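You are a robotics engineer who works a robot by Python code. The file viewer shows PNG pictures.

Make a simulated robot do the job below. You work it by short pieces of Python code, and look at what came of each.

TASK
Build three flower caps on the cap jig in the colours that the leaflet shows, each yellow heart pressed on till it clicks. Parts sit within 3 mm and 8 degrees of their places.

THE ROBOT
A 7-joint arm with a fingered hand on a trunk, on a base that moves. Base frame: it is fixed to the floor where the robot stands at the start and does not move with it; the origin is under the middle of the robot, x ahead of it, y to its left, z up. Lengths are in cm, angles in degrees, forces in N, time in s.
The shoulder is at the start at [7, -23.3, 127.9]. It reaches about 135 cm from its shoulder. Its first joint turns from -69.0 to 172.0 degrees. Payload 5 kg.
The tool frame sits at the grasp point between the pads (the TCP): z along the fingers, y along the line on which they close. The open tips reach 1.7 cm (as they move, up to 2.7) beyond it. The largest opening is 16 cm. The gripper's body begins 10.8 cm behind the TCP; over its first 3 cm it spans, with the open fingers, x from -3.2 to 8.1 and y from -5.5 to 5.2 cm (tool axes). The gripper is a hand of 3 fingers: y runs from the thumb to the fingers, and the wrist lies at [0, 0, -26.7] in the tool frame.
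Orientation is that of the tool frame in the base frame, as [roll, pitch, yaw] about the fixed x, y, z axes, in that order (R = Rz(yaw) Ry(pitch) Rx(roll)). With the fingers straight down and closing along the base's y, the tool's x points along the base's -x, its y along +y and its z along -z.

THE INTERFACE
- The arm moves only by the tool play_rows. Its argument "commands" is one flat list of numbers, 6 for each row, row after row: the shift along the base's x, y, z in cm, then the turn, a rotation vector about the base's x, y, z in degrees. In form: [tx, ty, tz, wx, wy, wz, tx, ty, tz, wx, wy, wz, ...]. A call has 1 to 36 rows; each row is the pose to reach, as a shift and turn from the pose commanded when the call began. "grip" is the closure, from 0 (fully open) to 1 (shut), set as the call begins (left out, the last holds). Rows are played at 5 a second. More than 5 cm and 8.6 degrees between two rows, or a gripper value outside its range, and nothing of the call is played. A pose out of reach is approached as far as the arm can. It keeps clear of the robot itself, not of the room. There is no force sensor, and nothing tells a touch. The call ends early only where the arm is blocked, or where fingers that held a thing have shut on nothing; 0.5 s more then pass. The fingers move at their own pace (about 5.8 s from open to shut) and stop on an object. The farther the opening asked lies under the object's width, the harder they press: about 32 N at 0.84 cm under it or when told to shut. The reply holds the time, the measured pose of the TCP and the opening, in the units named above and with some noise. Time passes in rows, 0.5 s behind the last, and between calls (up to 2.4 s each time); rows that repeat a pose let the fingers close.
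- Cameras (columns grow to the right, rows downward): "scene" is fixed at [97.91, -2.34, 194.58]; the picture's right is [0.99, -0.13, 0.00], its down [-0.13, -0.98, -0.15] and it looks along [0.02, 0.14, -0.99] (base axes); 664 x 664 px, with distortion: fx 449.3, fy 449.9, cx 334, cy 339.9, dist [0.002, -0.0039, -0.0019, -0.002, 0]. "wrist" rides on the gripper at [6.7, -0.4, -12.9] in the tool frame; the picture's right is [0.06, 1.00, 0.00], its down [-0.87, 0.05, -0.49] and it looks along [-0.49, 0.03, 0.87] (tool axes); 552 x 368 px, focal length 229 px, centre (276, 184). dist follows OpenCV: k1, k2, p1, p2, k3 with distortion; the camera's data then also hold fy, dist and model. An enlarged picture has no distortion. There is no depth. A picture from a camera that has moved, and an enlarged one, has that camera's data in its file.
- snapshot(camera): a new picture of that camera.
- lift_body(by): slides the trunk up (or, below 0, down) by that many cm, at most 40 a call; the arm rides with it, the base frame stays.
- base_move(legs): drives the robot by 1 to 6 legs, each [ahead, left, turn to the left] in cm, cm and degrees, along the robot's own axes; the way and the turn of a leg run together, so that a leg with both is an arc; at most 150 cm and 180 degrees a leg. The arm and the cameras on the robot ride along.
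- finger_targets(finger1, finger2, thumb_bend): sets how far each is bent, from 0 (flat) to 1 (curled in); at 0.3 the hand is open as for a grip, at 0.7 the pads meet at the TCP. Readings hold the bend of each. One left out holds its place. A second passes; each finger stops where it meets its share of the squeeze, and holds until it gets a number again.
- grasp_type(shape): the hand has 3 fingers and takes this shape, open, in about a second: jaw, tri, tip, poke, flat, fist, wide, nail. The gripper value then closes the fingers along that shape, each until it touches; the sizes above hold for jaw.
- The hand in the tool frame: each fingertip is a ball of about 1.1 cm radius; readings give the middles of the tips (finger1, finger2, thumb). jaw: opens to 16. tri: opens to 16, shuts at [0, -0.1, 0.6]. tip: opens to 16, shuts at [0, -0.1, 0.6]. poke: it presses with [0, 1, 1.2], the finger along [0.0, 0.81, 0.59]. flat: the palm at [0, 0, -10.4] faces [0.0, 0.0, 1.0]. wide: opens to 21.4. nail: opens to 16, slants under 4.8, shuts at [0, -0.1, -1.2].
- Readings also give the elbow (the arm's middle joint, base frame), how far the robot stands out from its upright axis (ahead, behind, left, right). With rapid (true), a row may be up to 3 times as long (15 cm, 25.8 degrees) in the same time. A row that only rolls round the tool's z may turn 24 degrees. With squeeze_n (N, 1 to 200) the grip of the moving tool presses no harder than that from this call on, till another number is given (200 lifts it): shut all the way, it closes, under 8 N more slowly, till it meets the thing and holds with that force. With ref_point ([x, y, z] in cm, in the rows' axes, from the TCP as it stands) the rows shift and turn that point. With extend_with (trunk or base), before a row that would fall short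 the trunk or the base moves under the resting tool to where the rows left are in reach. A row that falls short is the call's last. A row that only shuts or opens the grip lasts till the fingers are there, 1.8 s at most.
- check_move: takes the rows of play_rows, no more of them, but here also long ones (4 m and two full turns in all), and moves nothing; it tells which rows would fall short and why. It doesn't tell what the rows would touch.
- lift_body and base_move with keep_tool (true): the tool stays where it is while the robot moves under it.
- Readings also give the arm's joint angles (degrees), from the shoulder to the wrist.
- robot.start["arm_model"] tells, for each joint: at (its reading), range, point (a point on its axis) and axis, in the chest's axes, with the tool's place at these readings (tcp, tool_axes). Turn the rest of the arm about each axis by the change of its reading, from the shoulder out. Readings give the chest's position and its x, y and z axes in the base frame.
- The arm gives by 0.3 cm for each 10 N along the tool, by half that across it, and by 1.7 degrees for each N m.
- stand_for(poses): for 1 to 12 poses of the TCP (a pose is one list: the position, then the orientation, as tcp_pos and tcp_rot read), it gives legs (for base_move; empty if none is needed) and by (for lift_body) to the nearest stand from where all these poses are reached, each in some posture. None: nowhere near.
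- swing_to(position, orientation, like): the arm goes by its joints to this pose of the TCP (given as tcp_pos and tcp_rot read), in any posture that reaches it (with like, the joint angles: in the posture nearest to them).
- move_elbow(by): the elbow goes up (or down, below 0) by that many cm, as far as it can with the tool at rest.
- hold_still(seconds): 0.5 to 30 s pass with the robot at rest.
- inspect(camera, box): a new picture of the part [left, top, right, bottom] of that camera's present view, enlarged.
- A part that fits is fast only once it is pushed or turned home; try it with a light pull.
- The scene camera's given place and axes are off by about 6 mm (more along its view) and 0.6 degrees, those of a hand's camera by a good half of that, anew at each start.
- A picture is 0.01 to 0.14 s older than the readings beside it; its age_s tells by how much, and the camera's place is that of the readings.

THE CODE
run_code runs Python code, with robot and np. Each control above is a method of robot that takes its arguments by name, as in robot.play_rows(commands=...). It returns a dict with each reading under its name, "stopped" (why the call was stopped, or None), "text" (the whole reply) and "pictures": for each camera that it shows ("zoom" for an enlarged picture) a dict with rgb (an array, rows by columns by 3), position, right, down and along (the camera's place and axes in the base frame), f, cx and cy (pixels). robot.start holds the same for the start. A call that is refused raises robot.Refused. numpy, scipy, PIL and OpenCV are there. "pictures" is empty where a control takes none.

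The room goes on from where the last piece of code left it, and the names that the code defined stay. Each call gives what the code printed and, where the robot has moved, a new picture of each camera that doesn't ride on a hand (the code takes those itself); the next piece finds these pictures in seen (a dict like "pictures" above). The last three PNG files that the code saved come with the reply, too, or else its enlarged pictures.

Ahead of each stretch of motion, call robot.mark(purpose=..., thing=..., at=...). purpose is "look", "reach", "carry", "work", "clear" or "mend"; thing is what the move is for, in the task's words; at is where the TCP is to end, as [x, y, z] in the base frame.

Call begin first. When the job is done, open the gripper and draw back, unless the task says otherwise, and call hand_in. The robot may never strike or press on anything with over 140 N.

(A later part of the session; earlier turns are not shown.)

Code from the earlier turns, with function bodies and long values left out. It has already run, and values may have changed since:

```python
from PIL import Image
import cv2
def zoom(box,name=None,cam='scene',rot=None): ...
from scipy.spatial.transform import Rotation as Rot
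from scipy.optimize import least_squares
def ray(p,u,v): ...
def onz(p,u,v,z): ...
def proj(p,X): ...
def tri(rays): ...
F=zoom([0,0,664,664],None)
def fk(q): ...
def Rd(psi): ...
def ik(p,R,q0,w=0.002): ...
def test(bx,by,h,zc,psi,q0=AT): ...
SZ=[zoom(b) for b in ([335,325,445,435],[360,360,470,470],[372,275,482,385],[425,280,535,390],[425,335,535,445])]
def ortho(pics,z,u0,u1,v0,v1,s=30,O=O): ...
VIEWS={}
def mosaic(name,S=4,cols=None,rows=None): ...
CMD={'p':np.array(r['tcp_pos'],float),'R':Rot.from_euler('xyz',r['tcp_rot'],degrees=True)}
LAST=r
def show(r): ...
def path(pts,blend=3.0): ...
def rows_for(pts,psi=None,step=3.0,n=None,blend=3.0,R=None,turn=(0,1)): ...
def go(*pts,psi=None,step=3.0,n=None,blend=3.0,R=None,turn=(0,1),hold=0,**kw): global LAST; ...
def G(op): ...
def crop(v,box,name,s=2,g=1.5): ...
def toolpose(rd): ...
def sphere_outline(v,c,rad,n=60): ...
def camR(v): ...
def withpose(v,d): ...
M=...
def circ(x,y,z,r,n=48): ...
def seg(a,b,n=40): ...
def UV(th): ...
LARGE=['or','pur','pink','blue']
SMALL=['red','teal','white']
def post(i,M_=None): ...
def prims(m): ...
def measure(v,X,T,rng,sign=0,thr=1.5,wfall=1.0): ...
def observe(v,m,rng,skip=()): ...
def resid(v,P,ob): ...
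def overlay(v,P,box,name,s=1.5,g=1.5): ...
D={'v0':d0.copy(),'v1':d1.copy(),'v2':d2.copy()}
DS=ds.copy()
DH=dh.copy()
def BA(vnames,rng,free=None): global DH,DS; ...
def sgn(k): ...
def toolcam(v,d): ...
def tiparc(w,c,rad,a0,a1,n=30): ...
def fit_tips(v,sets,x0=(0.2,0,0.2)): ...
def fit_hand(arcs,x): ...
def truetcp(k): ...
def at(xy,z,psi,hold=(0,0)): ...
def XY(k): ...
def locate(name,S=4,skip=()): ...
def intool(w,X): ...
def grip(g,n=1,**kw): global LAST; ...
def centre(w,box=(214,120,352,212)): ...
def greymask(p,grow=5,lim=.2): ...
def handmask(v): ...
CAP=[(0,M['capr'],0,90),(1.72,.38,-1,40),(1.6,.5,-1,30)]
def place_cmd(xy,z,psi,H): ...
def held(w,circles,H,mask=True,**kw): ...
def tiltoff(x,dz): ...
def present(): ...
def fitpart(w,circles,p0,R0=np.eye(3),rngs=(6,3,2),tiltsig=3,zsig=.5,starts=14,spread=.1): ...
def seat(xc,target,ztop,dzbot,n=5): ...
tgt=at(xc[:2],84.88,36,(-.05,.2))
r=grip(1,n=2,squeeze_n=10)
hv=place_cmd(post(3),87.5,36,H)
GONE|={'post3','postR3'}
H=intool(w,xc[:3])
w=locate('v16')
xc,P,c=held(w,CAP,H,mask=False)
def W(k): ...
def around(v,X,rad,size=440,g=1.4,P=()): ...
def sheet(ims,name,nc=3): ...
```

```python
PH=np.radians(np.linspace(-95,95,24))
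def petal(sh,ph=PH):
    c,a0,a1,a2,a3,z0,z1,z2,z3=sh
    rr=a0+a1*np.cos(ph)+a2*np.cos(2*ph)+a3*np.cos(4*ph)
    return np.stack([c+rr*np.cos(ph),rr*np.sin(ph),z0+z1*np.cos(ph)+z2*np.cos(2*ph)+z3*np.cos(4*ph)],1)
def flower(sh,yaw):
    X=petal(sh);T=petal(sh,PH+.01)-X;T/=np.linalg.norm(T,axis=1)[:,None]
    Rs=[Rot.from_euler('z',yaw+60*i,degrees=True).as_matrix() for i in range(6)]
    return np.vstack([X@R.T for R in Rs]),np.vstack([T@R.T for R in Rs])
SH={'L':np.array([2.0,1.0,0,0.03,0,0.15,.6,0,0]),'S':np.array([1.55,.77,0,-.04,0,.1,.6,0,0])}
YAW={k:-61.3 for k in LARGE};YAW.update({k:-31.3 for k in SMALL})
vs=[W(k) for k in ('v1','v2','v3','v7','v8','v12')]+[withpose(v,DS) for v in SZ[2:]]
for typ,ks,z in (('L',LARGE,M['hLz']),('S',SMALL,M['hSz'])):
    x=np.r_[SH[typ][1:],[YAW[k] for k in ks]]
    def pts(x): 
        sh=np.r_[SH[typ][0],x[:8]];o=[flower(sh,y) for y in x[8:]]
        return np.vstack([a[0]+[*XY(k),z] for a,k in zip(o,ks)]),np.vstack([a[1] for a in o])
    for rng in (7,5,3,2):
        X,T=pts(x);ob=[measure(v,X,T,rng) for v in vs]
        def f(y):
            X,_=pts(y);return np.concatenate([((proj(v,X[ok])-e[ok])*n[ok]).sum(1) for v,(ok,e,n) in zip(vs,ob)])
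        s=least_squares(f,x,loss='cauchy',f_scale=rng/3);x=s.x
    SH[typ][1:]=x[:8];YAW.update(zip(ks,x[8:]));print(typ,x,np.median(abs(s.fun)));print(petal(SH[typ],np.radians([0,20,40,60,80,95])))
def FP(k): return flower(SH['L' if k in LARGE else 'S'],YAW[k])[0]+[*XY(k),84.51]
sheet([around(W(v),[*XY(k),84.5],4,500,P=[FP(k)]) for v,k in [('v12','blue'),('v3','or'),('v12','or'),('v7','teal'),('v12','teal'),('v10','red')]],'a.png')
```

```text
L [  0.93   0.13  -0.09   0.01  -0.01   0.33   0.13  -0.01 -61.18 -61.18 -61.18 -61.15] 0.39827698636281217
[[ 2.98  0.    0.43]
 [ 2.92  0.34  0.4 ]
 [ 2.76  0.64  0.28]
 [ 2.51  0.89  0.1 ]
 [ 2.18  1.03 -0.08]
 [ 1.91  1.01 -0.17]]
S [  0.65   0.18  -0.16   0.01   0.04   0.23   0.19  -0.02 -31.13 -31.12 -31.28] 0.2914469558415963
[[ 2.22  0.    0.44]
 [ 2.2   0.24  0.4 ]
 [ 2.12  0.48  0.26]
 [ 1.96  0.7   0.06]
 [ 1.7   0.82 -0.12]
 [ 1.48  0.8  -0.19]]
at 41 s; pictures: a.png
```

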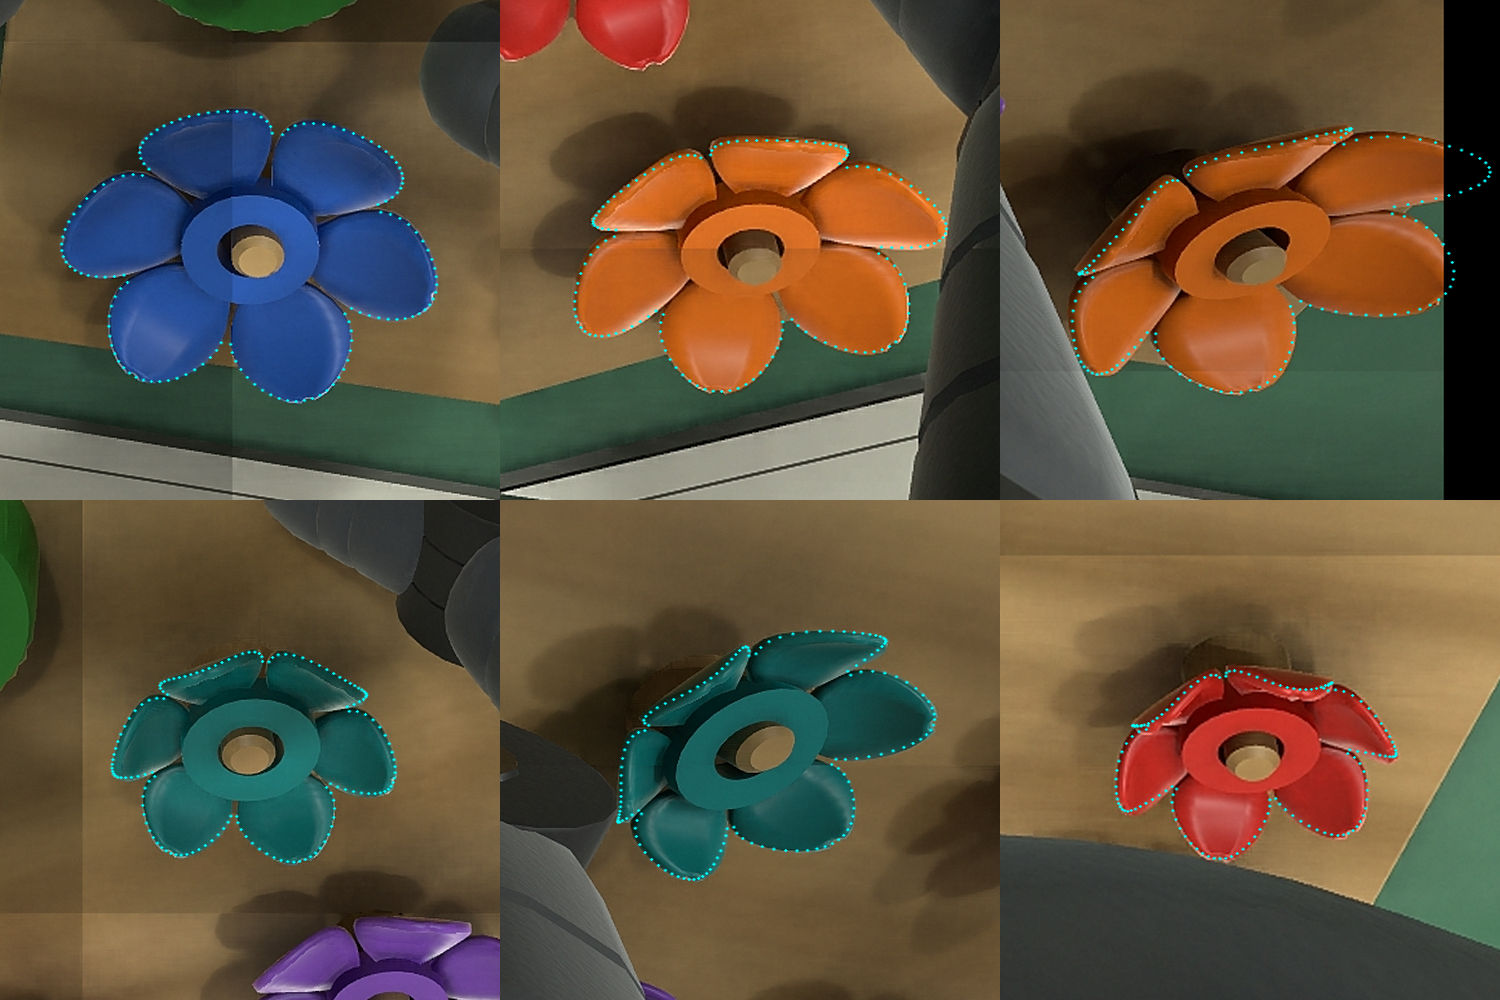

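```python
Fc=withpose(F,DS)
A_,e=tri([ray(Fc,918/2,541/2),ray(W('v1'),478*2,334*2)]);print(A_,e)
B_,e=tri([ray(Fc,1033/2,552/2),ray(W('v1'),404*2,461*2)]);print(B_,e)
u_,v_=UV(26.68);print((A_-post(2))@v_,(B_-post(2))@v_,(np.r_[XY('blue'),0]-post(2))@v_)
def tips_world(xy,z,psi,yf,yt): return [np.r_[xy[:2],z]+Rd(psi)@np.array(t) for t in ([1.5,yf,0],[-1.5,yf,0],[0,-yt,0])]
def clear(T,pts): return [round(float(np.min(np.linalg.norm(pts[:,:2]-t[:2],axis=1))-r_),2) for t,r_ in zip(T,(1,1,1.2))]
for typ,yaw in (('L',90),('L',60),('S',90),('S',60)):
    X=flower(SH[typ],yaw)[0];o=[]
    for x_,sg,rad in ((1.5,1,1),(0,-1,1.2)):
        for y in np.arange(5,1,-.01):
            d=np.linalg.norm(X-[x_,sg*y,.25],axis=1)
            if d.min()<rad: o.append((round(y,2),X[d.argmin()]));break
    print(typ,yaw,o)
for k in ('pink','blue','or'):
    pts=np.vstack([FP(j) for j in LARGE+SMALL if j!=k])
    for psi in (-31.2,28.8,88.8): print(k,psi,clear(tips_world(XY(k),84.8,psi,3.92,4.8),pts))
print(XY('pink'),XY('blue'),XY('or'))
```

```text
[134.63  26.5   81.97] [np.float64(0.28321499631411073), np.float64(0.2832149963141493)]
[143.83  20.52  93.66] [np.float64(0.08552070310482376), np.float64(0.08552070310483226)]
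32.40369179311042 37.94226405365894 25.359310537196382
L 90 [(np.float64(3.33), array([0.82, 2.6 , 0.16])), (np.float64(4.16), array([-0.07, -2.98,  0.43]))]
L 60 [(np.float64(3.63), array([1.16, 2.7 , 0.39])), (np.float64(3.7), array([ 0.59, -2.67,  0.16]))]
S 90 [(np.float64(2.55), array([1.43, 1.56, 0.13])), (np.float64(3.4), array([ 0.05, -2.22,  0.44]))]
S 60 [(np.float64(2.83), array([1.07, 1.95, 0.44])), (np.float64(3.16), array([ 0.46, -2.07,  0.13]))]
pink -31.2 [1.81, 4.78, 0.47]
pink 28.8 [0.59, 0.58, -0.86]
pink 88.8 [0.25, 1.82, 3.09]
blue -31.2 [1.92, 4.88, 7.12]
blue 28.8 [0.65, 0.69, 8.74]
blue 88.8 [4.45, 1.86, 7.31]
or -31.2 [7.2, 5.82, 0.55]
or 28.8 [3.82, 6.42, -0.95]
or 88.8 [-0.07, 2.49, 2.98]
[137.58   4.18] [141.52  -2.91] [129.75  18.19]
at 41 s; pictures: none, as the robot has not moved
```

```python
def fmodel(typ):
    X,T=flower(SH[typ],0);a=circ(0,0,0,M['hubr'],70);b=circ(0,0,0,.54,40)
    return [(X,T,0),(a[0],a[1],0),(b[0],b[1],1)]
def cmodel(cs): return [(*circ(0,0,dz,r,n),sg) for dz,r,sg,n in cs]
def fit6(ws,model,x0,sig=(1,1,.5,3,3,20),rngs=(7,3.5,2),starts=10,spread=(.1,.1,0,0,0,1.5),quiet=False):
    if isinstance(ws,dict): ws=[ws]
    x0=np.array(x0,float);sig=np.array(sig)
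    def pts(x):
        R=Rot.from_rotvec(np.radians([x[3],x[4],0])).as_matrix()@Rot.from_euler('z',x[5],degrees=True).as_matrix()
        return [(X@R.T+x[:3],T@R.T) for X,T,_ in model]
    rs=np.random.RandomState(0);best=None
    for it in range(starts):
        x=x0+(it>0)*rs.randn(6)*spread
        for rng in rngs:
            ob=[[measure(w,X,T,rng,m[2],thr=.8) for (X,T),m in zip(pts(x),model)] for w in ws];c=rng/4
            def f(y,raw=False):
                Pp=pts(y)
                r=np.concatenate([((proj(w,X[ok])-e[ok])*n[ok]).sum(1) for w,o in zip(ws,ob) for (X,T),(ok,e,n) in zip(Pp,o)])
                return r if raw else np.r_[np.sign(r)*np.sqrt(np.log1p((r/c)**2))*c,(y-x0)/sig]
            x=least_squares(f,x).x
        r=f(x,True);sc=np.exp(-.5*(r/.6)**2).sum()
        if best is None or sc>best[0]: best=(sc,x,r)
    sc,x,r=best
    if not quiet: print('fit',x,'n',len(r),'score %.0f med %.2f'%(sc,np.median(abs(r))),'in tool',intool(ws[0],x[:3]) if 'tcp' in ws[0] else '')
    return x,[p[0] for p in pts(x)]
OFF=np.array([0.05,0.16,-0.8]);PSI=-31.2
tgt=at(XY('pink'),85.37,PSI,(0,.4))
robot.mark(purpose='reach',thing='pink petals',at=tgt.tolist())
pts_=[CMD['p']+[0,0,5.2],tgt+[0,0,4.8],tgt+[0,0,2.0]]
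rows,_,_=rows_for(pts_,psi=PSI,blend=2.2,n=17,turn=(.06,.95))
print(robot.check_move(commands=rows.ravel().tolist())['text'])
go(*pts_,psi=PSI,blend=2.2,n=17,turn=(.06,.95),grip=G(6.5))
w=locate('v17');c=centre(w);greymask(c)
xf,P=fit6(c,fmodel('L'),[*XY('pink'),84.51,0,0,-61.2])
overlay(w,present()+P,[0,0,2208,1472],'a.png',.6)
```

```text
every row is in reach
fingertips at the last pose, as now bent (base frame): [[137.6, 7.5, 87.6], [140.2, 5.9, 87.6], [135.2, 0.6, 87.8]]
t 44.6 pos [137.0, 3.79, 88.09] rot [-180.0, 0.1, 149.0] open 6.41 tips [[1.51, 4.28, 0.56], [-1.48, 4.3, 0.72], [0.03, -4.42, 0.42]] stop None | cmd [137.32   3.68  88.17] q [103.0, 12.7, -115.5, 86.3, -68.3, 13.6, 105.3] chest [55.03, 0.1, 127.89]
v17 n 400 med 0.14 d [ 0.06 -0.15  0.    0.07  0.04  0.07] tcp [137.28   3.89  87.42] off [-0.04  0.21 -0.75] rot [-0.09  0.04  0.05]
fit [137.56   4.19  84.55   0.09   0.48 -61.27] n 254 score 183 med 0.36 in tool [-0.09  0.4   2.87]
at 45 s; pictures: scene, a.png
```

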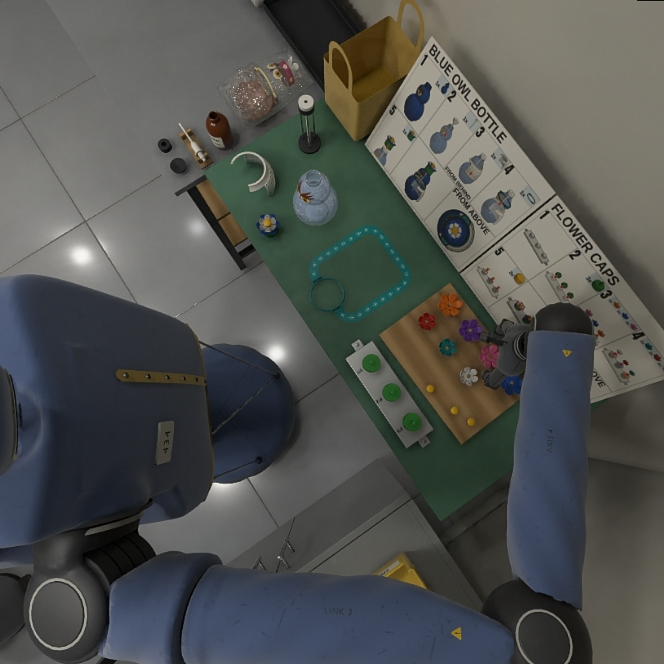

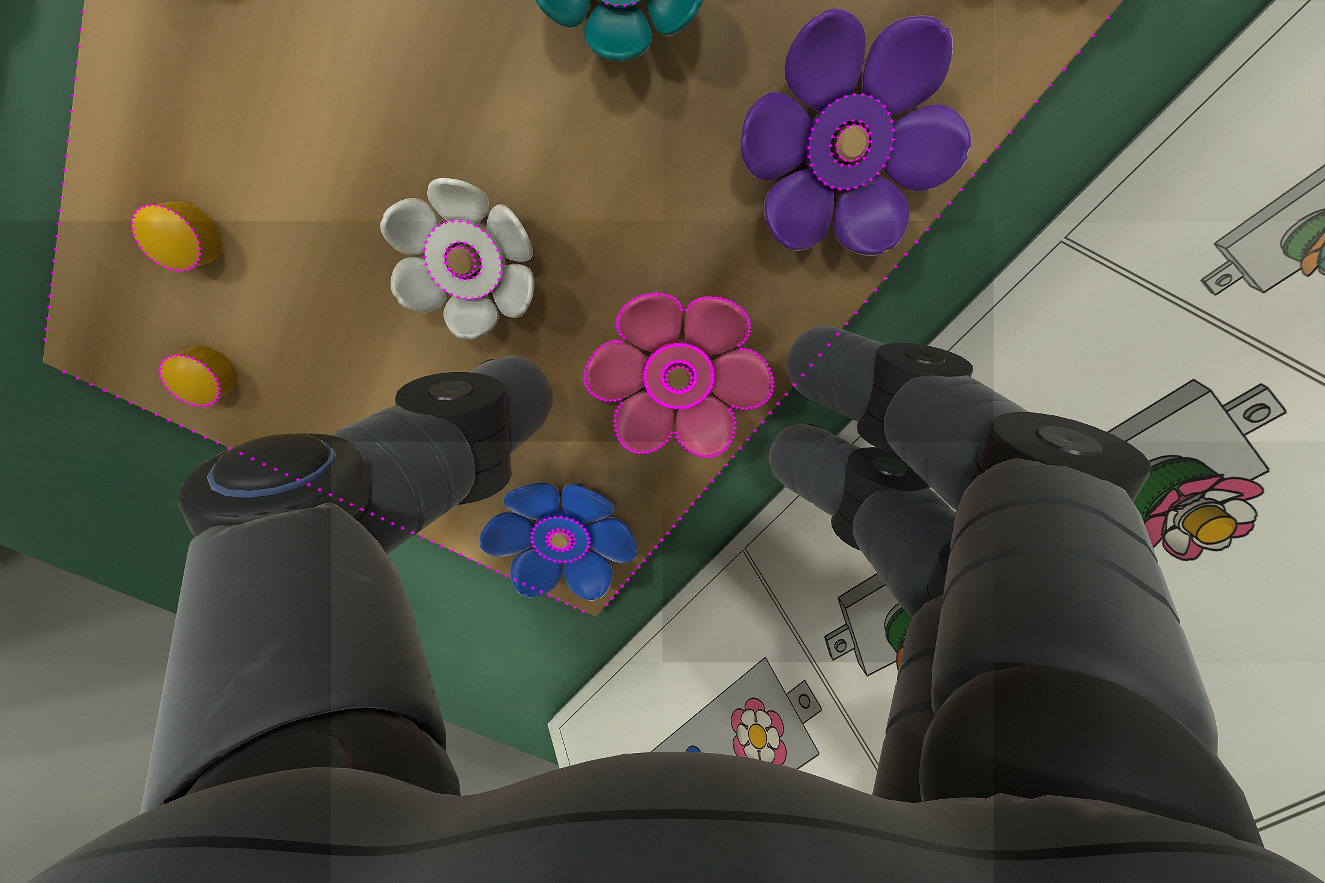

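```python
OFF=w['tcp'][0]-CMD['p'];tgt=at(XY('pink'),85.33,PSI,(-.05,.38))
go(tgt,n=3)
r=grip(1,n=2,squeeze_n=5);GONE|={'pink','pegpink'}
w=locate('v18');c=centre(w,(204,112,360,216));greymask(c)
xf,P=fit6(c,fmodel('L'),[*XY('pink'),84.51,0,0,-61.2])
overlay(c,P,[0,0,552,368],'a.png',2.4,1.2)
```

```text
t 45.6 pos [137.14, 3.71, 86.21] rot [-180.0, 0.1, 149.0] open 6.41 tips [[1.51, 4.28, 0.56], [-1.48, 4.3, 0.72], [0.03, -4.42, 0.42]] stop None | cmd [137.38   3.67  86.08] q [101.5, 12.5, -115.8, 85.7, -67.6, 12.5, 105.0] chest [55.03, 0.1, 127.89]
t 47.1 pos [137.2, 3.62, 86.11] rot [-180.0, 0.1, 149.0] open 4.72 tips [[1.57, 3.38, 0.52], [-1.49, 3.46, 0.58], [0.02, -3.48, 0.48]] stop None | cmd [137.38   3.67  86.08] q [101.5, 12.6, -115.8, 85.7, -67.6, 12.4, 105.0] chest [55.03, 0.1, 127.89]
v18 n 316 med 0.16 d [ 0.02 -0.02  0.02 -0.03  0.1  -0.04] tcp [137.36   3.84  85.32] off [-0.02  0.17 -0.76] rot [-0.05 -0.04  0.09]
fit [137.53   4.12  84.6   -0.85   1.4  -60.54] n 220 score 163 med 0.31 in tool [-0.    0.33  0.71]
at 47 s; pictures: scene, a.png
```

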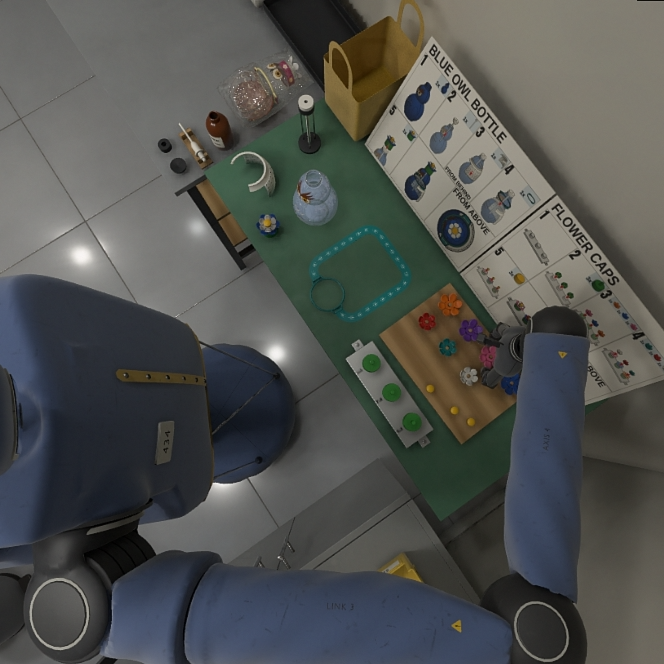

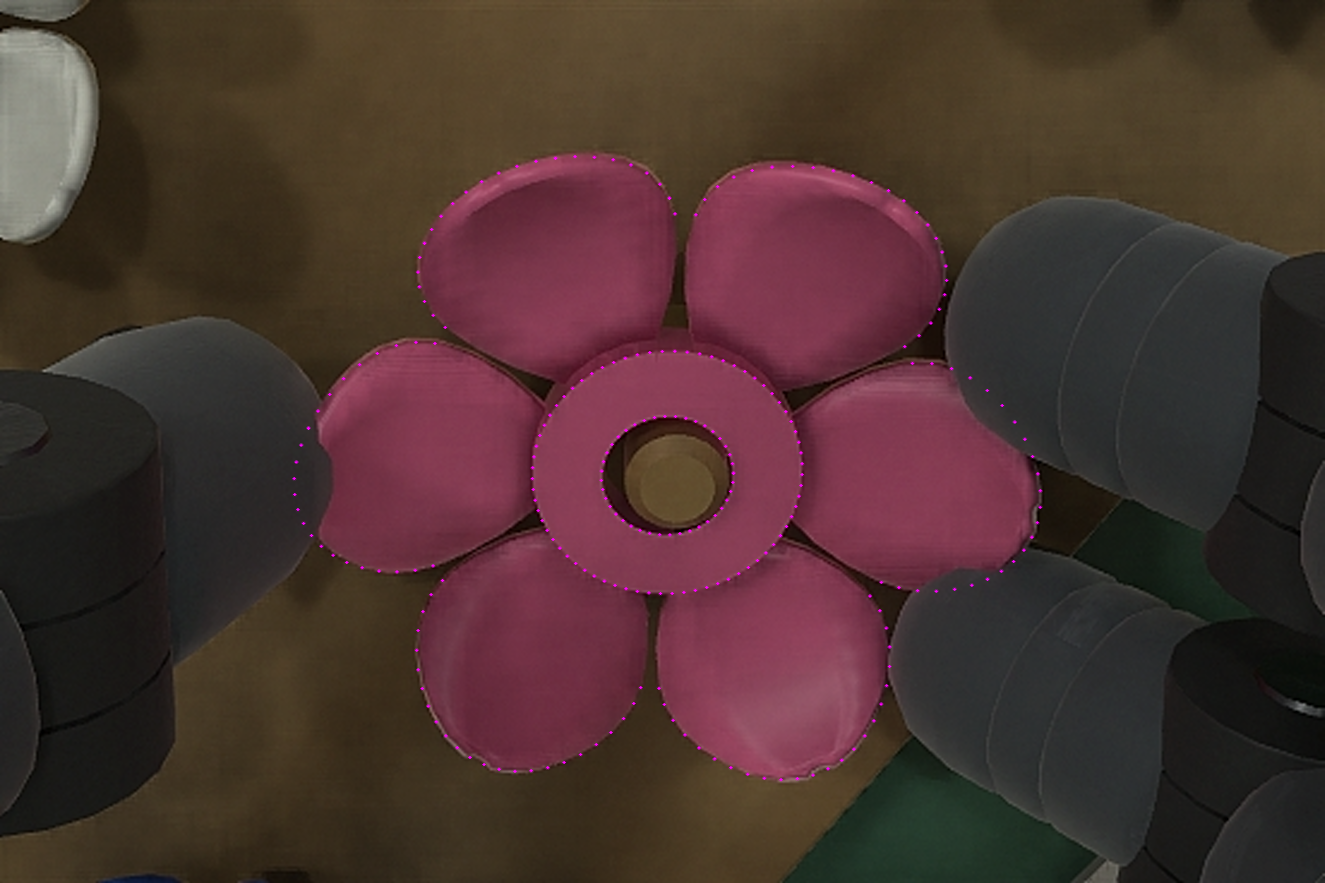

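```python
STEM={1:np.array([108.45,6.47]),2:np.array([112.23,-1.15]),3:np.array([116.07,-8.77])}
JY=M['jth']-90
H=intool(w,xf[:3]);OFF=np.array([-0.1,0.2,-0.66]);psi=PSI+JY-xf[5]
robot.mark(purpose='carry',thing='pink petals',at=place_cmd(STEM[1],86.3,psi,H).tolist())
hv=place_cmd(STEM[1],88.45,psi,H)
go(CMD['p']+[0,0,4.5],hv+[0,0,1.6],hv,psi=psi,blend=2.2,step=3.2,turn=(.15,.9))
w=locate('v19');c=centre(w,(204,112,360,216));greymask(c,lim=-1)
p,R=w['tcp'];xf,P=fit6(c,fmodel('L'),[*(p+R@H),xf[3],xf[4],JY]);print('err',xf[:2]-STEM[1])
def capP(i,xy=None):
    q=STEM[i] if xy is None else xy
    return [circ(q[0],q[1],85.71,2.1,60)[0],circ(q[0],q[1],84.01,2.12,60)[0],circ(q[0],q[1],87.43,.38,16)[0]]
overlay(w,present()+P+capP(2)+capP(3),[0,0,2208,1472],'a.png',.6)
c2=centre(w,(214,95,352,187))
overlay(c2,P+capP(1),[0,0,552,368],'b.png',2.4,1.2)
```

```text
t 50.8 pos [108.08, 6.01, 89.83] rot [179.9, -0.2, 145.9] open 4.72 tips [[1.57, 3.38, 0.52], [-1.49, 3.46, 0.58], [0.02, -3.48, 0.48]] stop None | cmd [108.36   6.    89.82] q [104.2, 15.0, -108.2, 124.7, -70.5, 3.0, 143.0] chest [54.79, 0.04, 127.9]
v19 n 274 med 0.19 d [ 0.05 -0.14  0.05  0.1   0.03  0.02] tcp [108.29   6.07  89.13] off [-0.07  0.07 -0.69] rot [ 0.12  0.23 -0.27]
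fit [108.49   6.33  88.38  -0.24   1.36 -63.54] n 238 score 175 med 0.31 in tool [-0.02  0.33  0.75]
err [ 0.04 -0.14]
at 51 s; pictures: scene, a.png, b.png
```

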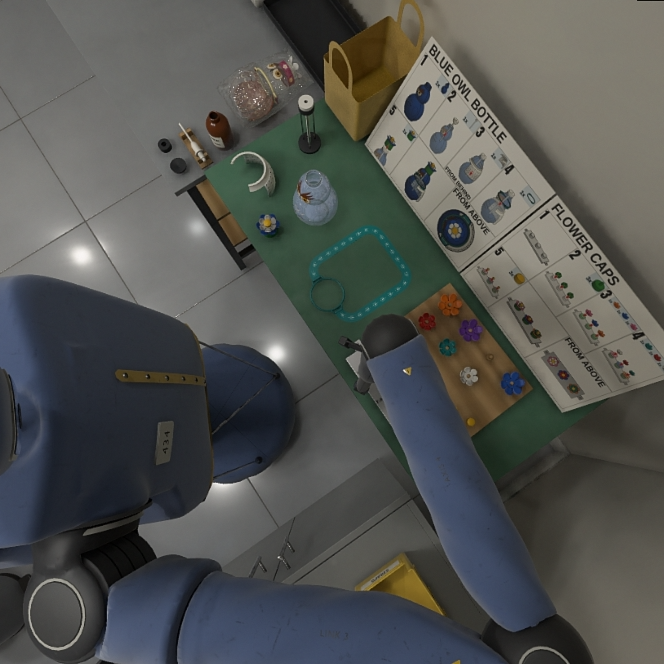

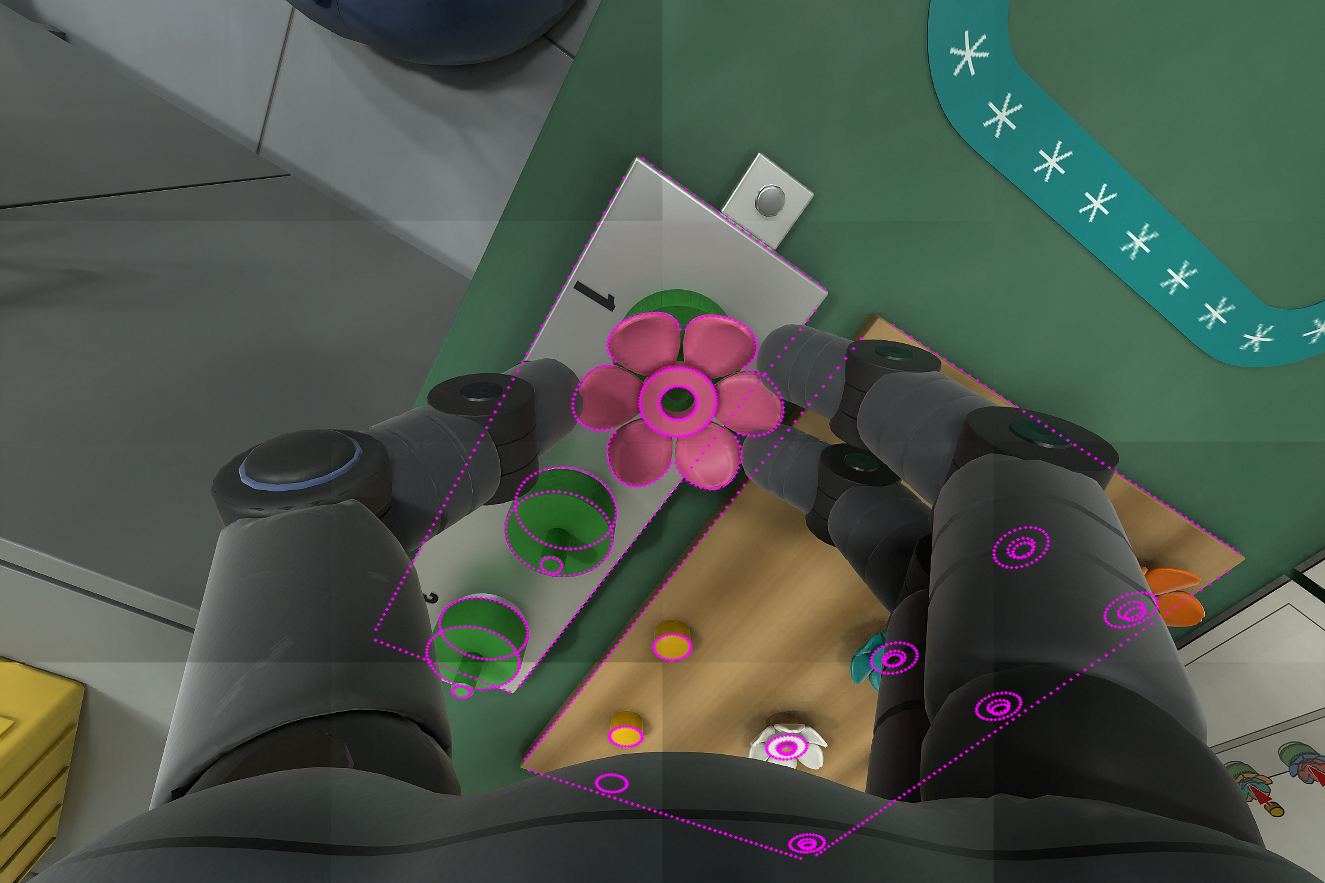

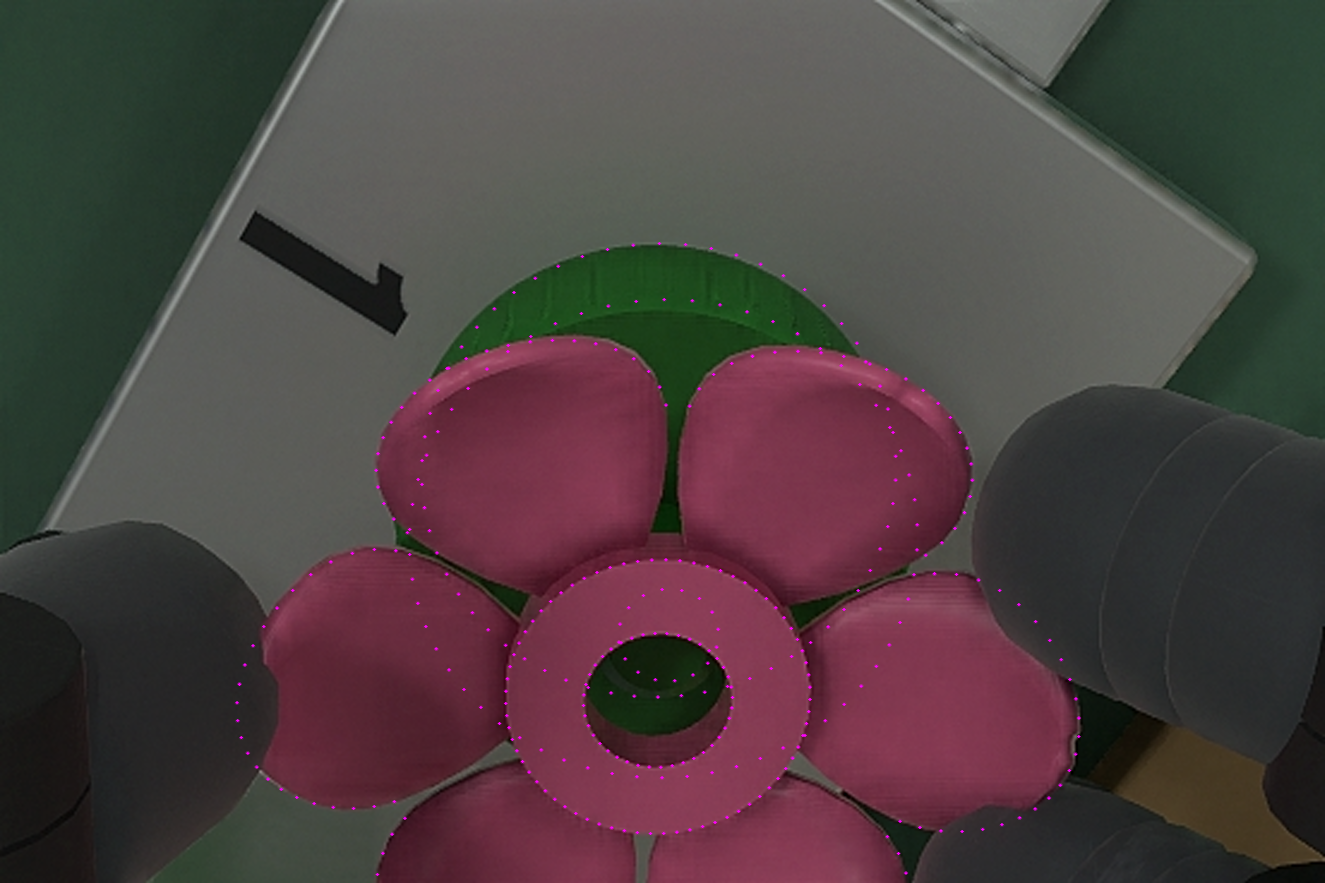

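```python
def greenonly(c,grow=4):
    g=dict(c);a=cv2.GaussianBlur(c['rgb'],(0,0),.8).astype(float)
    m=(a[...,1]>1.35*a[...,0])&(a[...,1]>1.35*a[...,2])
    g['mask']=~(cv2.erode(m.astype(np.uint8),np.ones((2*grow+1,)*2,np.uint8))>0);g['fl']=c['fl']*2;return g
c6=centre(w,(236,118,328,179.33));g=greenonly(c6,3);g2=greenonly(c2,2)
CM=cmodel([(0,2.1,0,200),(1.72,.38,0,60),(1.6,.5,0,60)])
xs,Ps=fit6([g,g2],CM,[*STEM[1],85.71,0,0,0],sig=(1,1,.005,.02,.02,.01),spread=(.06,.06,0,0,0,0))
hb=[circ(xf[0]+tiltoff(xf,-.55)[0],xf[1]+tiltoff(xf,-.55)[1],xf[2]-.55,.54,40)[0]]
overlay(c6,Ps+P[1:]+hb,[0,0,552,368],'a.png',2.6,2)
print('err',xf[:2]+tiltoff(xf,-.55)-xs[:2])
```

```text
fit [108.48   6.36  85.71  -0.    -0.    -0.  ] n 111 score 107 med 0.13 in tool [-0.01  0.35  3.43]
err [-0.01 -0.03]
at 51 s; pictures: a.png
```

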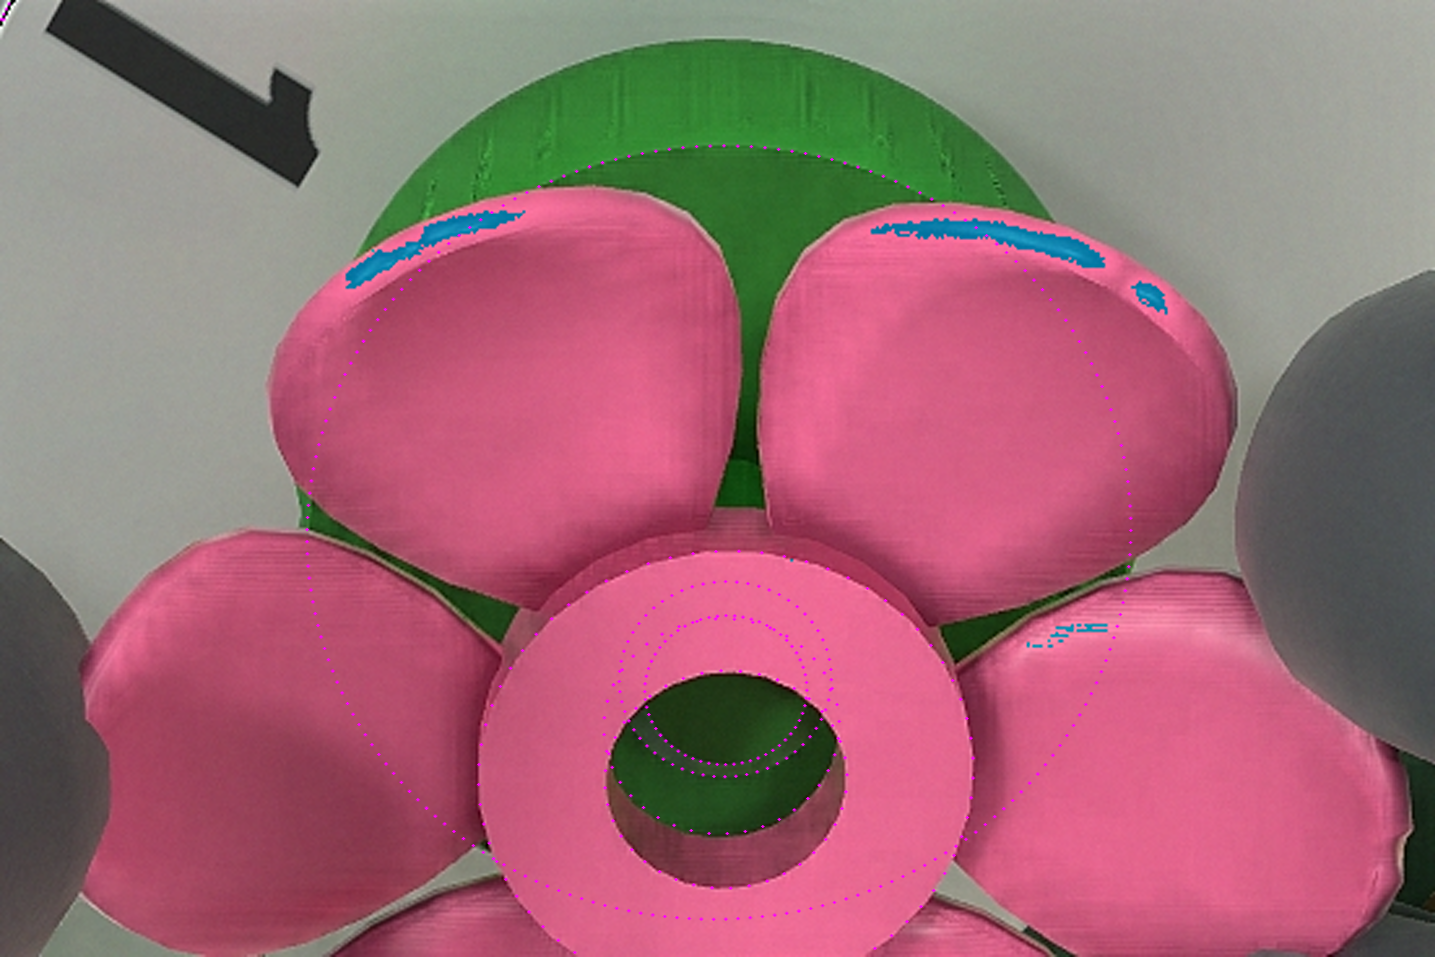

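```python
H=intool(w,xf[:3]);STEM[1]=xs[:2].copy()
seat(xf,xs,86.25,-.53,n=6)
w=locate('v20');c=centre(w,(204,112,360,216))
p,R=w['tcp'];xf,P=fit6(c,fmodel('L'),[*(p+R@H),xf[3],xf[4],JY]);print('err',xf[:2]-STEM[1])
overlay(c,P,[0,0,552,368],'a.png',2.2,1.2)
```

```text
t 52.4 pos [108.15, 5.99, 87.87] rot [179.9, -0.2, 145.9] open 4.72 tips [[1.57, 3.38, 0.52], [-1.49, 3.46, 0.58], [0.02, -3.48, 0.48]] stop None | cmd [108.37   6.03  87.69] q [102.4, 14.7, -109.3, 123.9, -70.1, 1.0, 142.4] chest [54.79, 0.06, 127.9]
v20 n 64 med 0.17 d [-0.03 -0.1  -0.04  0.07 -0.04 -0.01] tcp [108.29   6.14  87.03] off [-0.08  0.12 -0.66] rot [ 0.06  0.26 -0.31]
fit [108.5    6.39  86.25  -0.46   1.15 -63.56] n 223 score 157 med 0.38 in tool [-0.03  0.32  0.78]
err [0.02 0.04]
at 52 s; pictures: scene, a.png
```

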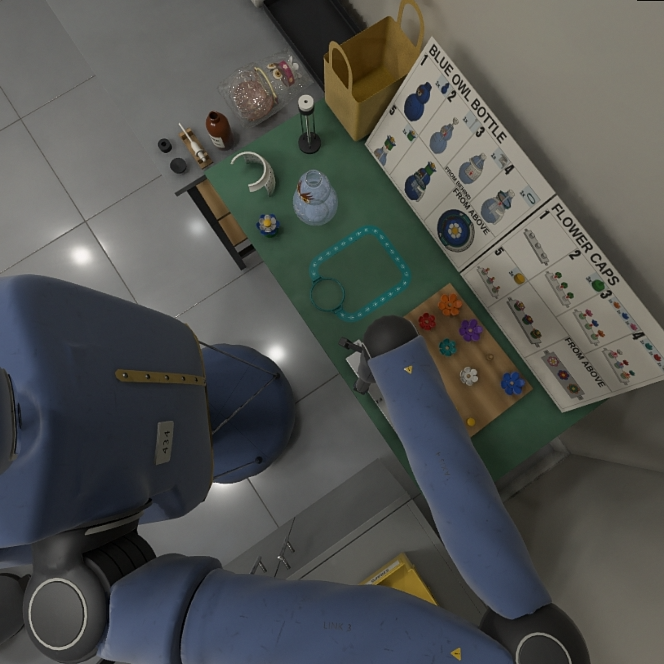

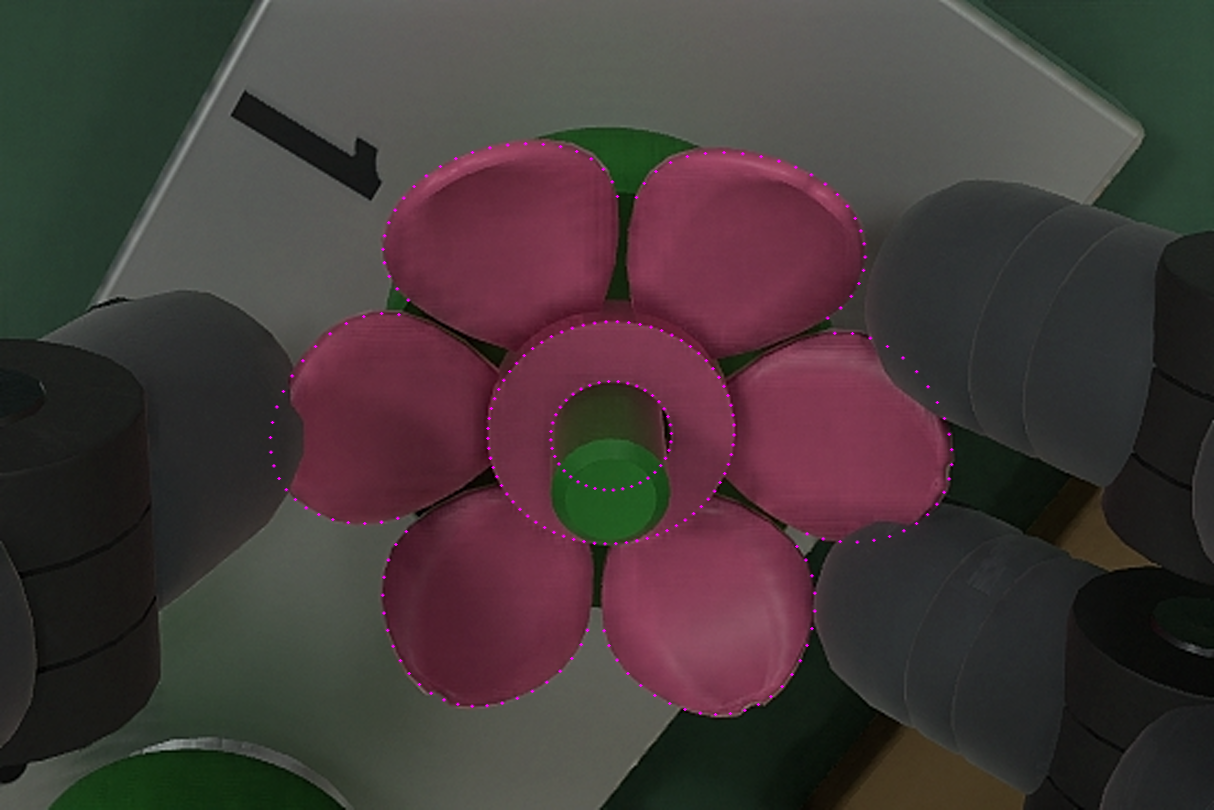

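```python
def handmask(v):
    op=LAST['opening'];s=(op-4.72)/2*37
    L=[(0,883,0),(140,808,0),(215,530,.8),(203,490,.8),(230,445,.8),(335,420,.9),(422,395,1),(425,372,1),(505,362,1),(530,350,1),(585,365,1),(590,440,1),(545,470,1),(540,500,1),(425,555,.8),(478,690,.6),(490,770,.4),(560,765,0),(680,742,0),(862,778,-.4),(872,620,-.7),(845,595,-.8),(790,525,-1),(735,475,-1),(740,420,-1),(750,330,-1),(800,315,-1),(930,332,-1),(950,368,-1),(1000,398,-.9),(1112,425,-.8),(1130,480,-.8),(1230,790,0),(1270,883,0)]
    m=np.zeros(v['rgb'].shape[:2],np.uint8);cv2.fillPoly(m,[np.array([[(x-k*s)/.6,y/.6] for x,y,k in L]).astype(np.int32)],1);v['mask']=m>0
    for i in range(552,m.shape[1],552): v['mask'][:,i-8:i+8]=True
    for j in range(368,m.shape[0],368): v['mask'][j-8:j+8]=True
NV=[20]
def loc(**kw): NV[0]+=1;return locate('v%d'%NV[0],**kw)
def heldflower(w,typ,H,x,box=(204,112,360,216)):
    c=centre(w,box);p,R=w['tcp'];xf,P=fit6(c,fmodel(typ),[*(p+R@H),x[0],x[1],x[2]]);return xf,P,c
robot.mark(purpose='clear',thing='pink petals',at=(CMD['p']+[0,0,4]).tolist())
grip(G(6.3))
w=loc();xf,P,c=heldflower(w,'L',H,(0,0,JY))
OFF=np.array([0.0,0.18,-0.78])
tgt=at(XY('blue'),85.33,PSI,(-.02,.35))
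robot.mark(purpose='reach',thing='blue petals',at=tgt.tolist())
go(CMD['p']+[0,0,4.2],tgt+[0,0,4.2],tgt+[0,0,2.0],psi=PSI,blend=2.2,step=4,turn=(.15,.9))
w=loc();c=centre(w);greymask(c)
xf,P=fit6(c,fmodel('L'),[*XY('blue'),84.51,0,0,-61.2])
overlay(w,present()+P,[0,0,2208,1472],'a.png',.6)
```

```text
t 53.6 pos [108.16, 6.0, 87.85] rot [179.9, -0.2, 145.9] open 6.15 tips [[1.51, 4.18, 0.58], [-1.52, 4.16, 0.66], [0.01, -4.26, 0.41]] stop None | cmd [108.37   6.03  87.69] q [102.4, 14.7, -109.3, 123.9, -70.1, 1.0, 142.4] chest [54.79, 0.06, 127.9]
v21 n 169 med 0.19 d [ 0.02 -0.11  0.05  0.05  0.02  0.01] tcp [108.36   6.19  86.94] off [-0.01  0.16 -0.75] rot [ 0.11  0.2  -0.3 ]
fit [108.55   6.42  86.18   0.59  -0.09 -63.57] n 234 score 168 med 0.38 in tool [-0.02  0.29  0.76]
t 57.0 pos [141.06, -3.14, 88.18] rot [-179.7, 0.0, 148.7] open 6.15 tips [[1.51, 4.18, 0.58], [-1.52, 4.16, 0.66], [0.01, -4.26, 0.41]] stop None | cmd [141.33  -3.38  88.11] q [103.3, 16.5, -117.5, 82.9, -68.3, 15.2, 98.4] chest [55.02, -0.06, 127.76]
v22 n 162 med 0.13 d [ 0.05 -0.13  0.09  0.06  0.03  0.02] tcp [141.3   -3.16  87.37] off [-0.03  0.22 -0.74] rot [-0.23  0.24 -0.25]
fit [141.54  -2.92  84.46   0.09  -0.29 -61.17] n 254 score 195 med 0.37 in tool [-0.09  0.35  2.91]
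at 57 s; pictures: scene, a.png
```

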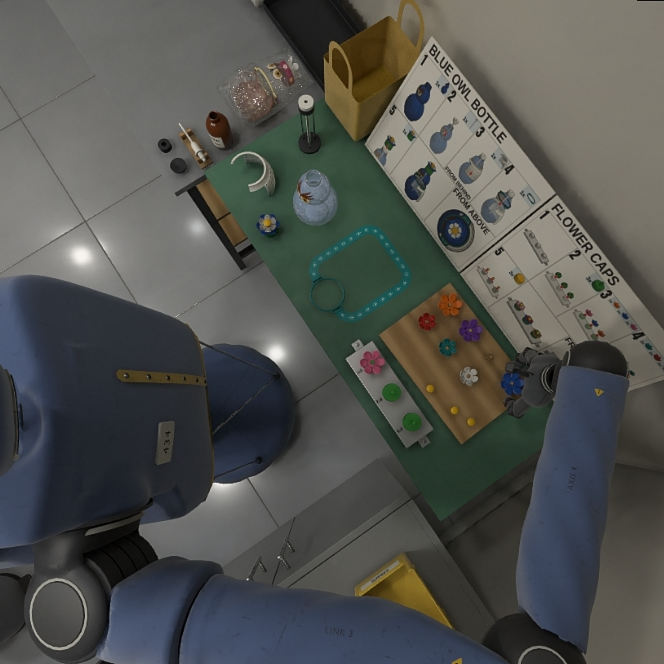

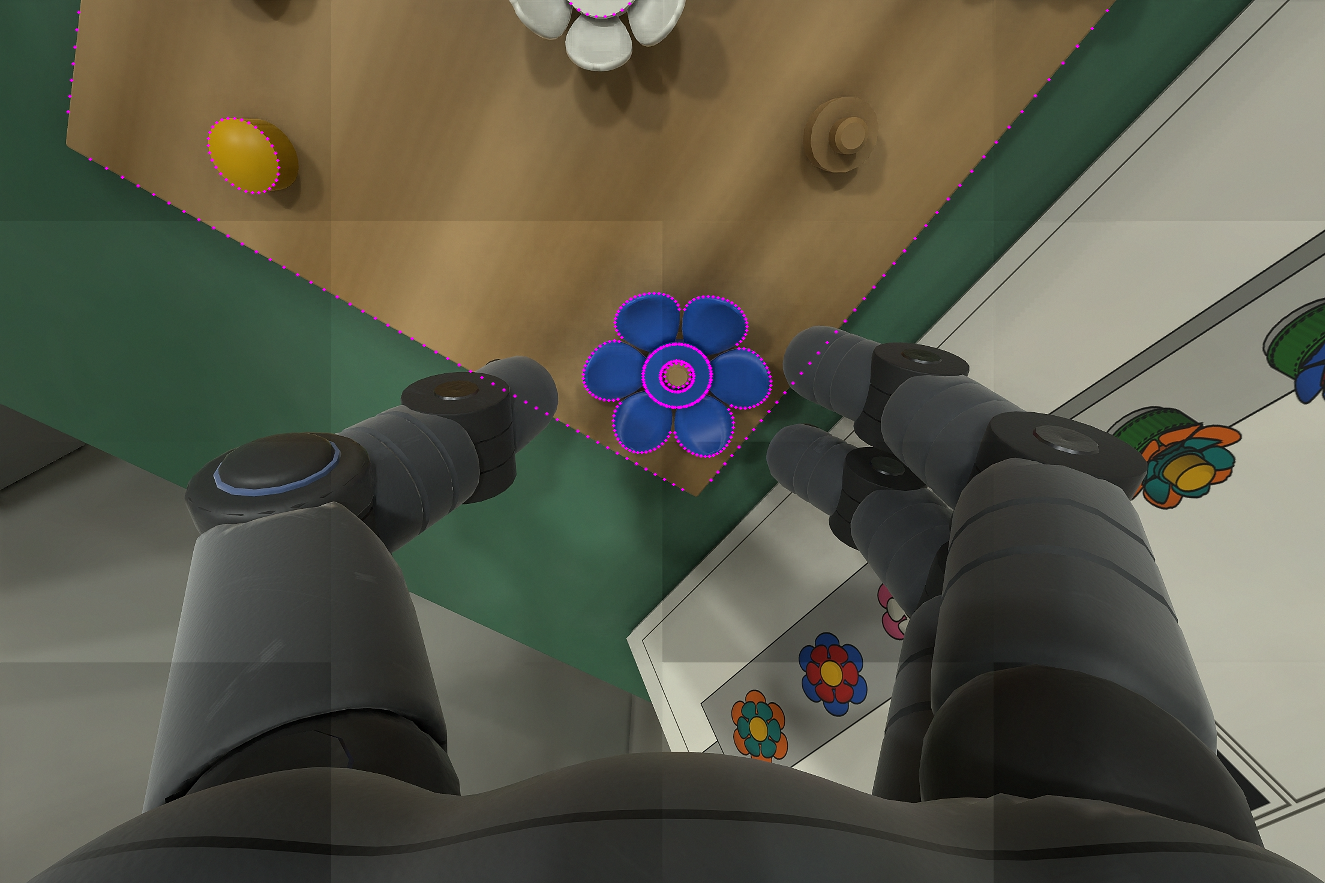

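```python
def stemfit(w,i,xf,P,name='b.png',box=(236,118,328,179.33)):
    c6=centre(w,box);g=greenonly(c6,3);g2=greenonly(centre(w,(214,95,352,187)),2)
    xs,Ps=fit6([g,g2],CM,[*STEM[i],85.71,0,0,0],sig=(1,1,.005,.02,.02,.01),spread=(.07,.07,0,0,0,0))
    hb=[circ(xf[0]+tiltoff(xf,-.52)[0],xf[1]+tiltoff(xf,-.52)[1],xf[2]-.52,.54,40)[0]]
    overlay(c6,Ps+P[1:]+hb,[0,0,552,368],name,2.2,1.7)
    print('err',xf[:2]+tiltoff(xf,-.52)-xs[:2]);return xs
def pick_carry(key,label,typ,i,psi0,hold,zgrip,yawgoal,oprange,off):
    global OFF,H,w,xf,P
    OFF=w['tcp'][0]-CMD['p'];assert np.linalg.norm(xf[:2]-XY(key))<.2
    go(at(XY(key),zgrip,psi0,hold),n=3)
    r=grip(1,n=2,squeeze_n=5);GONE.update({key,'peg'+key})
    w=loc();c=centre(w,(204,112,360,216))
    xf,P=fit6(c,fmodel(typ),[*XY(key),84.51,0,0,YAW[key]]);overlay(c,P,[0,0,552,368],'a.png',1.6,1.2)
    assert oprange[0]<r['opening']<oprange[1] and np.hypot(*xf[3:5])<5
    H=intool(w,xf[:3]);OFF=np.array(off);psi=psi0+yawgoal-xf[5]
    robot.mark(purpose='carry',thing=label,at=place_cmd(STEM[i],86.25 if typ=='L' else 87.0,psi,H).tolist())
    hv=place_cmd(STEM[i],88.4,psi,H)
    go(CMD['p']+[0,0,4.7],hv+[0,0,1.6],hv,psi=psi,blend=2.2,step=3.4,turn=(.15,.9))
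    w=loc();xf,P,c=heldflower(w,typ,H,(xf[3],xf[4],yawgoal))
    return stemfit(w,i,xf,P)
xs=pick_carry('blue','blue petals','L',2,PSI,(-.02,.34),85.3,JY,(4.4,5.3),(-.08,.15,-.69))
```

```text
t 58.0 pos [141.03, -3.33, 86.12] rot [-179.8, 0.0, 148.7] open 6.15 tips [[1.51, 4.18, 0.58], [-1.52, 4.16, 0.66], [0.01, -4.26, 0.41]] stop None | cmd [141.36  -3.41  86.04] q [101.8, 16.5, -117.7, 82.4, -67.5, 14.0, 98.2] chest [55.02, -0.06, 127.76]
t 59.3 pos [141.04, -3.33, 86.15] rot [-179.8, 0.0, 148.7] open 4.69 tips [[1.46, 3.48, 0.68], [-1.43, 3.39, 0.61], [0.06, -3.52, 0.49]] stop None | cmd [141.36  -3.41  86.04] q [101.8, 16.5, -117.7, 82.4, -67.5, 14.0, 98.2] chest [55.02, -0.06, 127.76]
v23 n 29 med 0.16 d [ 0.   -0.05 -0.01  0.01  0.01 -0.03] tcp [141.31  -3.41  85.48] off [-0.05  0.   -0.56] rot [-0.25  0.23 -0.26]
fit [141.48  -3.08  84.76  -1.08   1.25 -62.67] n 240 score 179 med 0.33 in tool [0.04 0.38 0.72]
t 62.8 pos [111.95, -1.7, 89.75] rot [180.0, 0.0, 147.9] open 4.65 tips [[1.46, 3.48, 0.68], [-1.43, 3.39, 0.61], [0.06, -3.52, 0.49]] stop None | cmd [112.14  -1.64  89.81] q [105.4, 23.4, -111.3, 124.8, -69.9, 3.1, 132.1] chest [55.03, -0.1, 127.86]
v24 n 366 med 0.22 d [ 0.02 -0.03  0.09  0.05 -0.04  0.05] tcp [112.17  -1.51  89.05] off [ 0.02  0.13 -0.76] rot [-0.04  0.17 -0.19]
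fit [112.33  -1.17  88.33  -0.34   0.54 -63.02] n 237 score 173 med 0.34 in tool [0.04 0.37 0.72]
fit [112.28  -1.24  85.71  -0.    -0.     0.  ] n 126 score 120 med 0.10 in tool [0.04 0.29 3.34]
err [0.04 0.07]
at 63 s; pictures: scene, a.png, b.png
```

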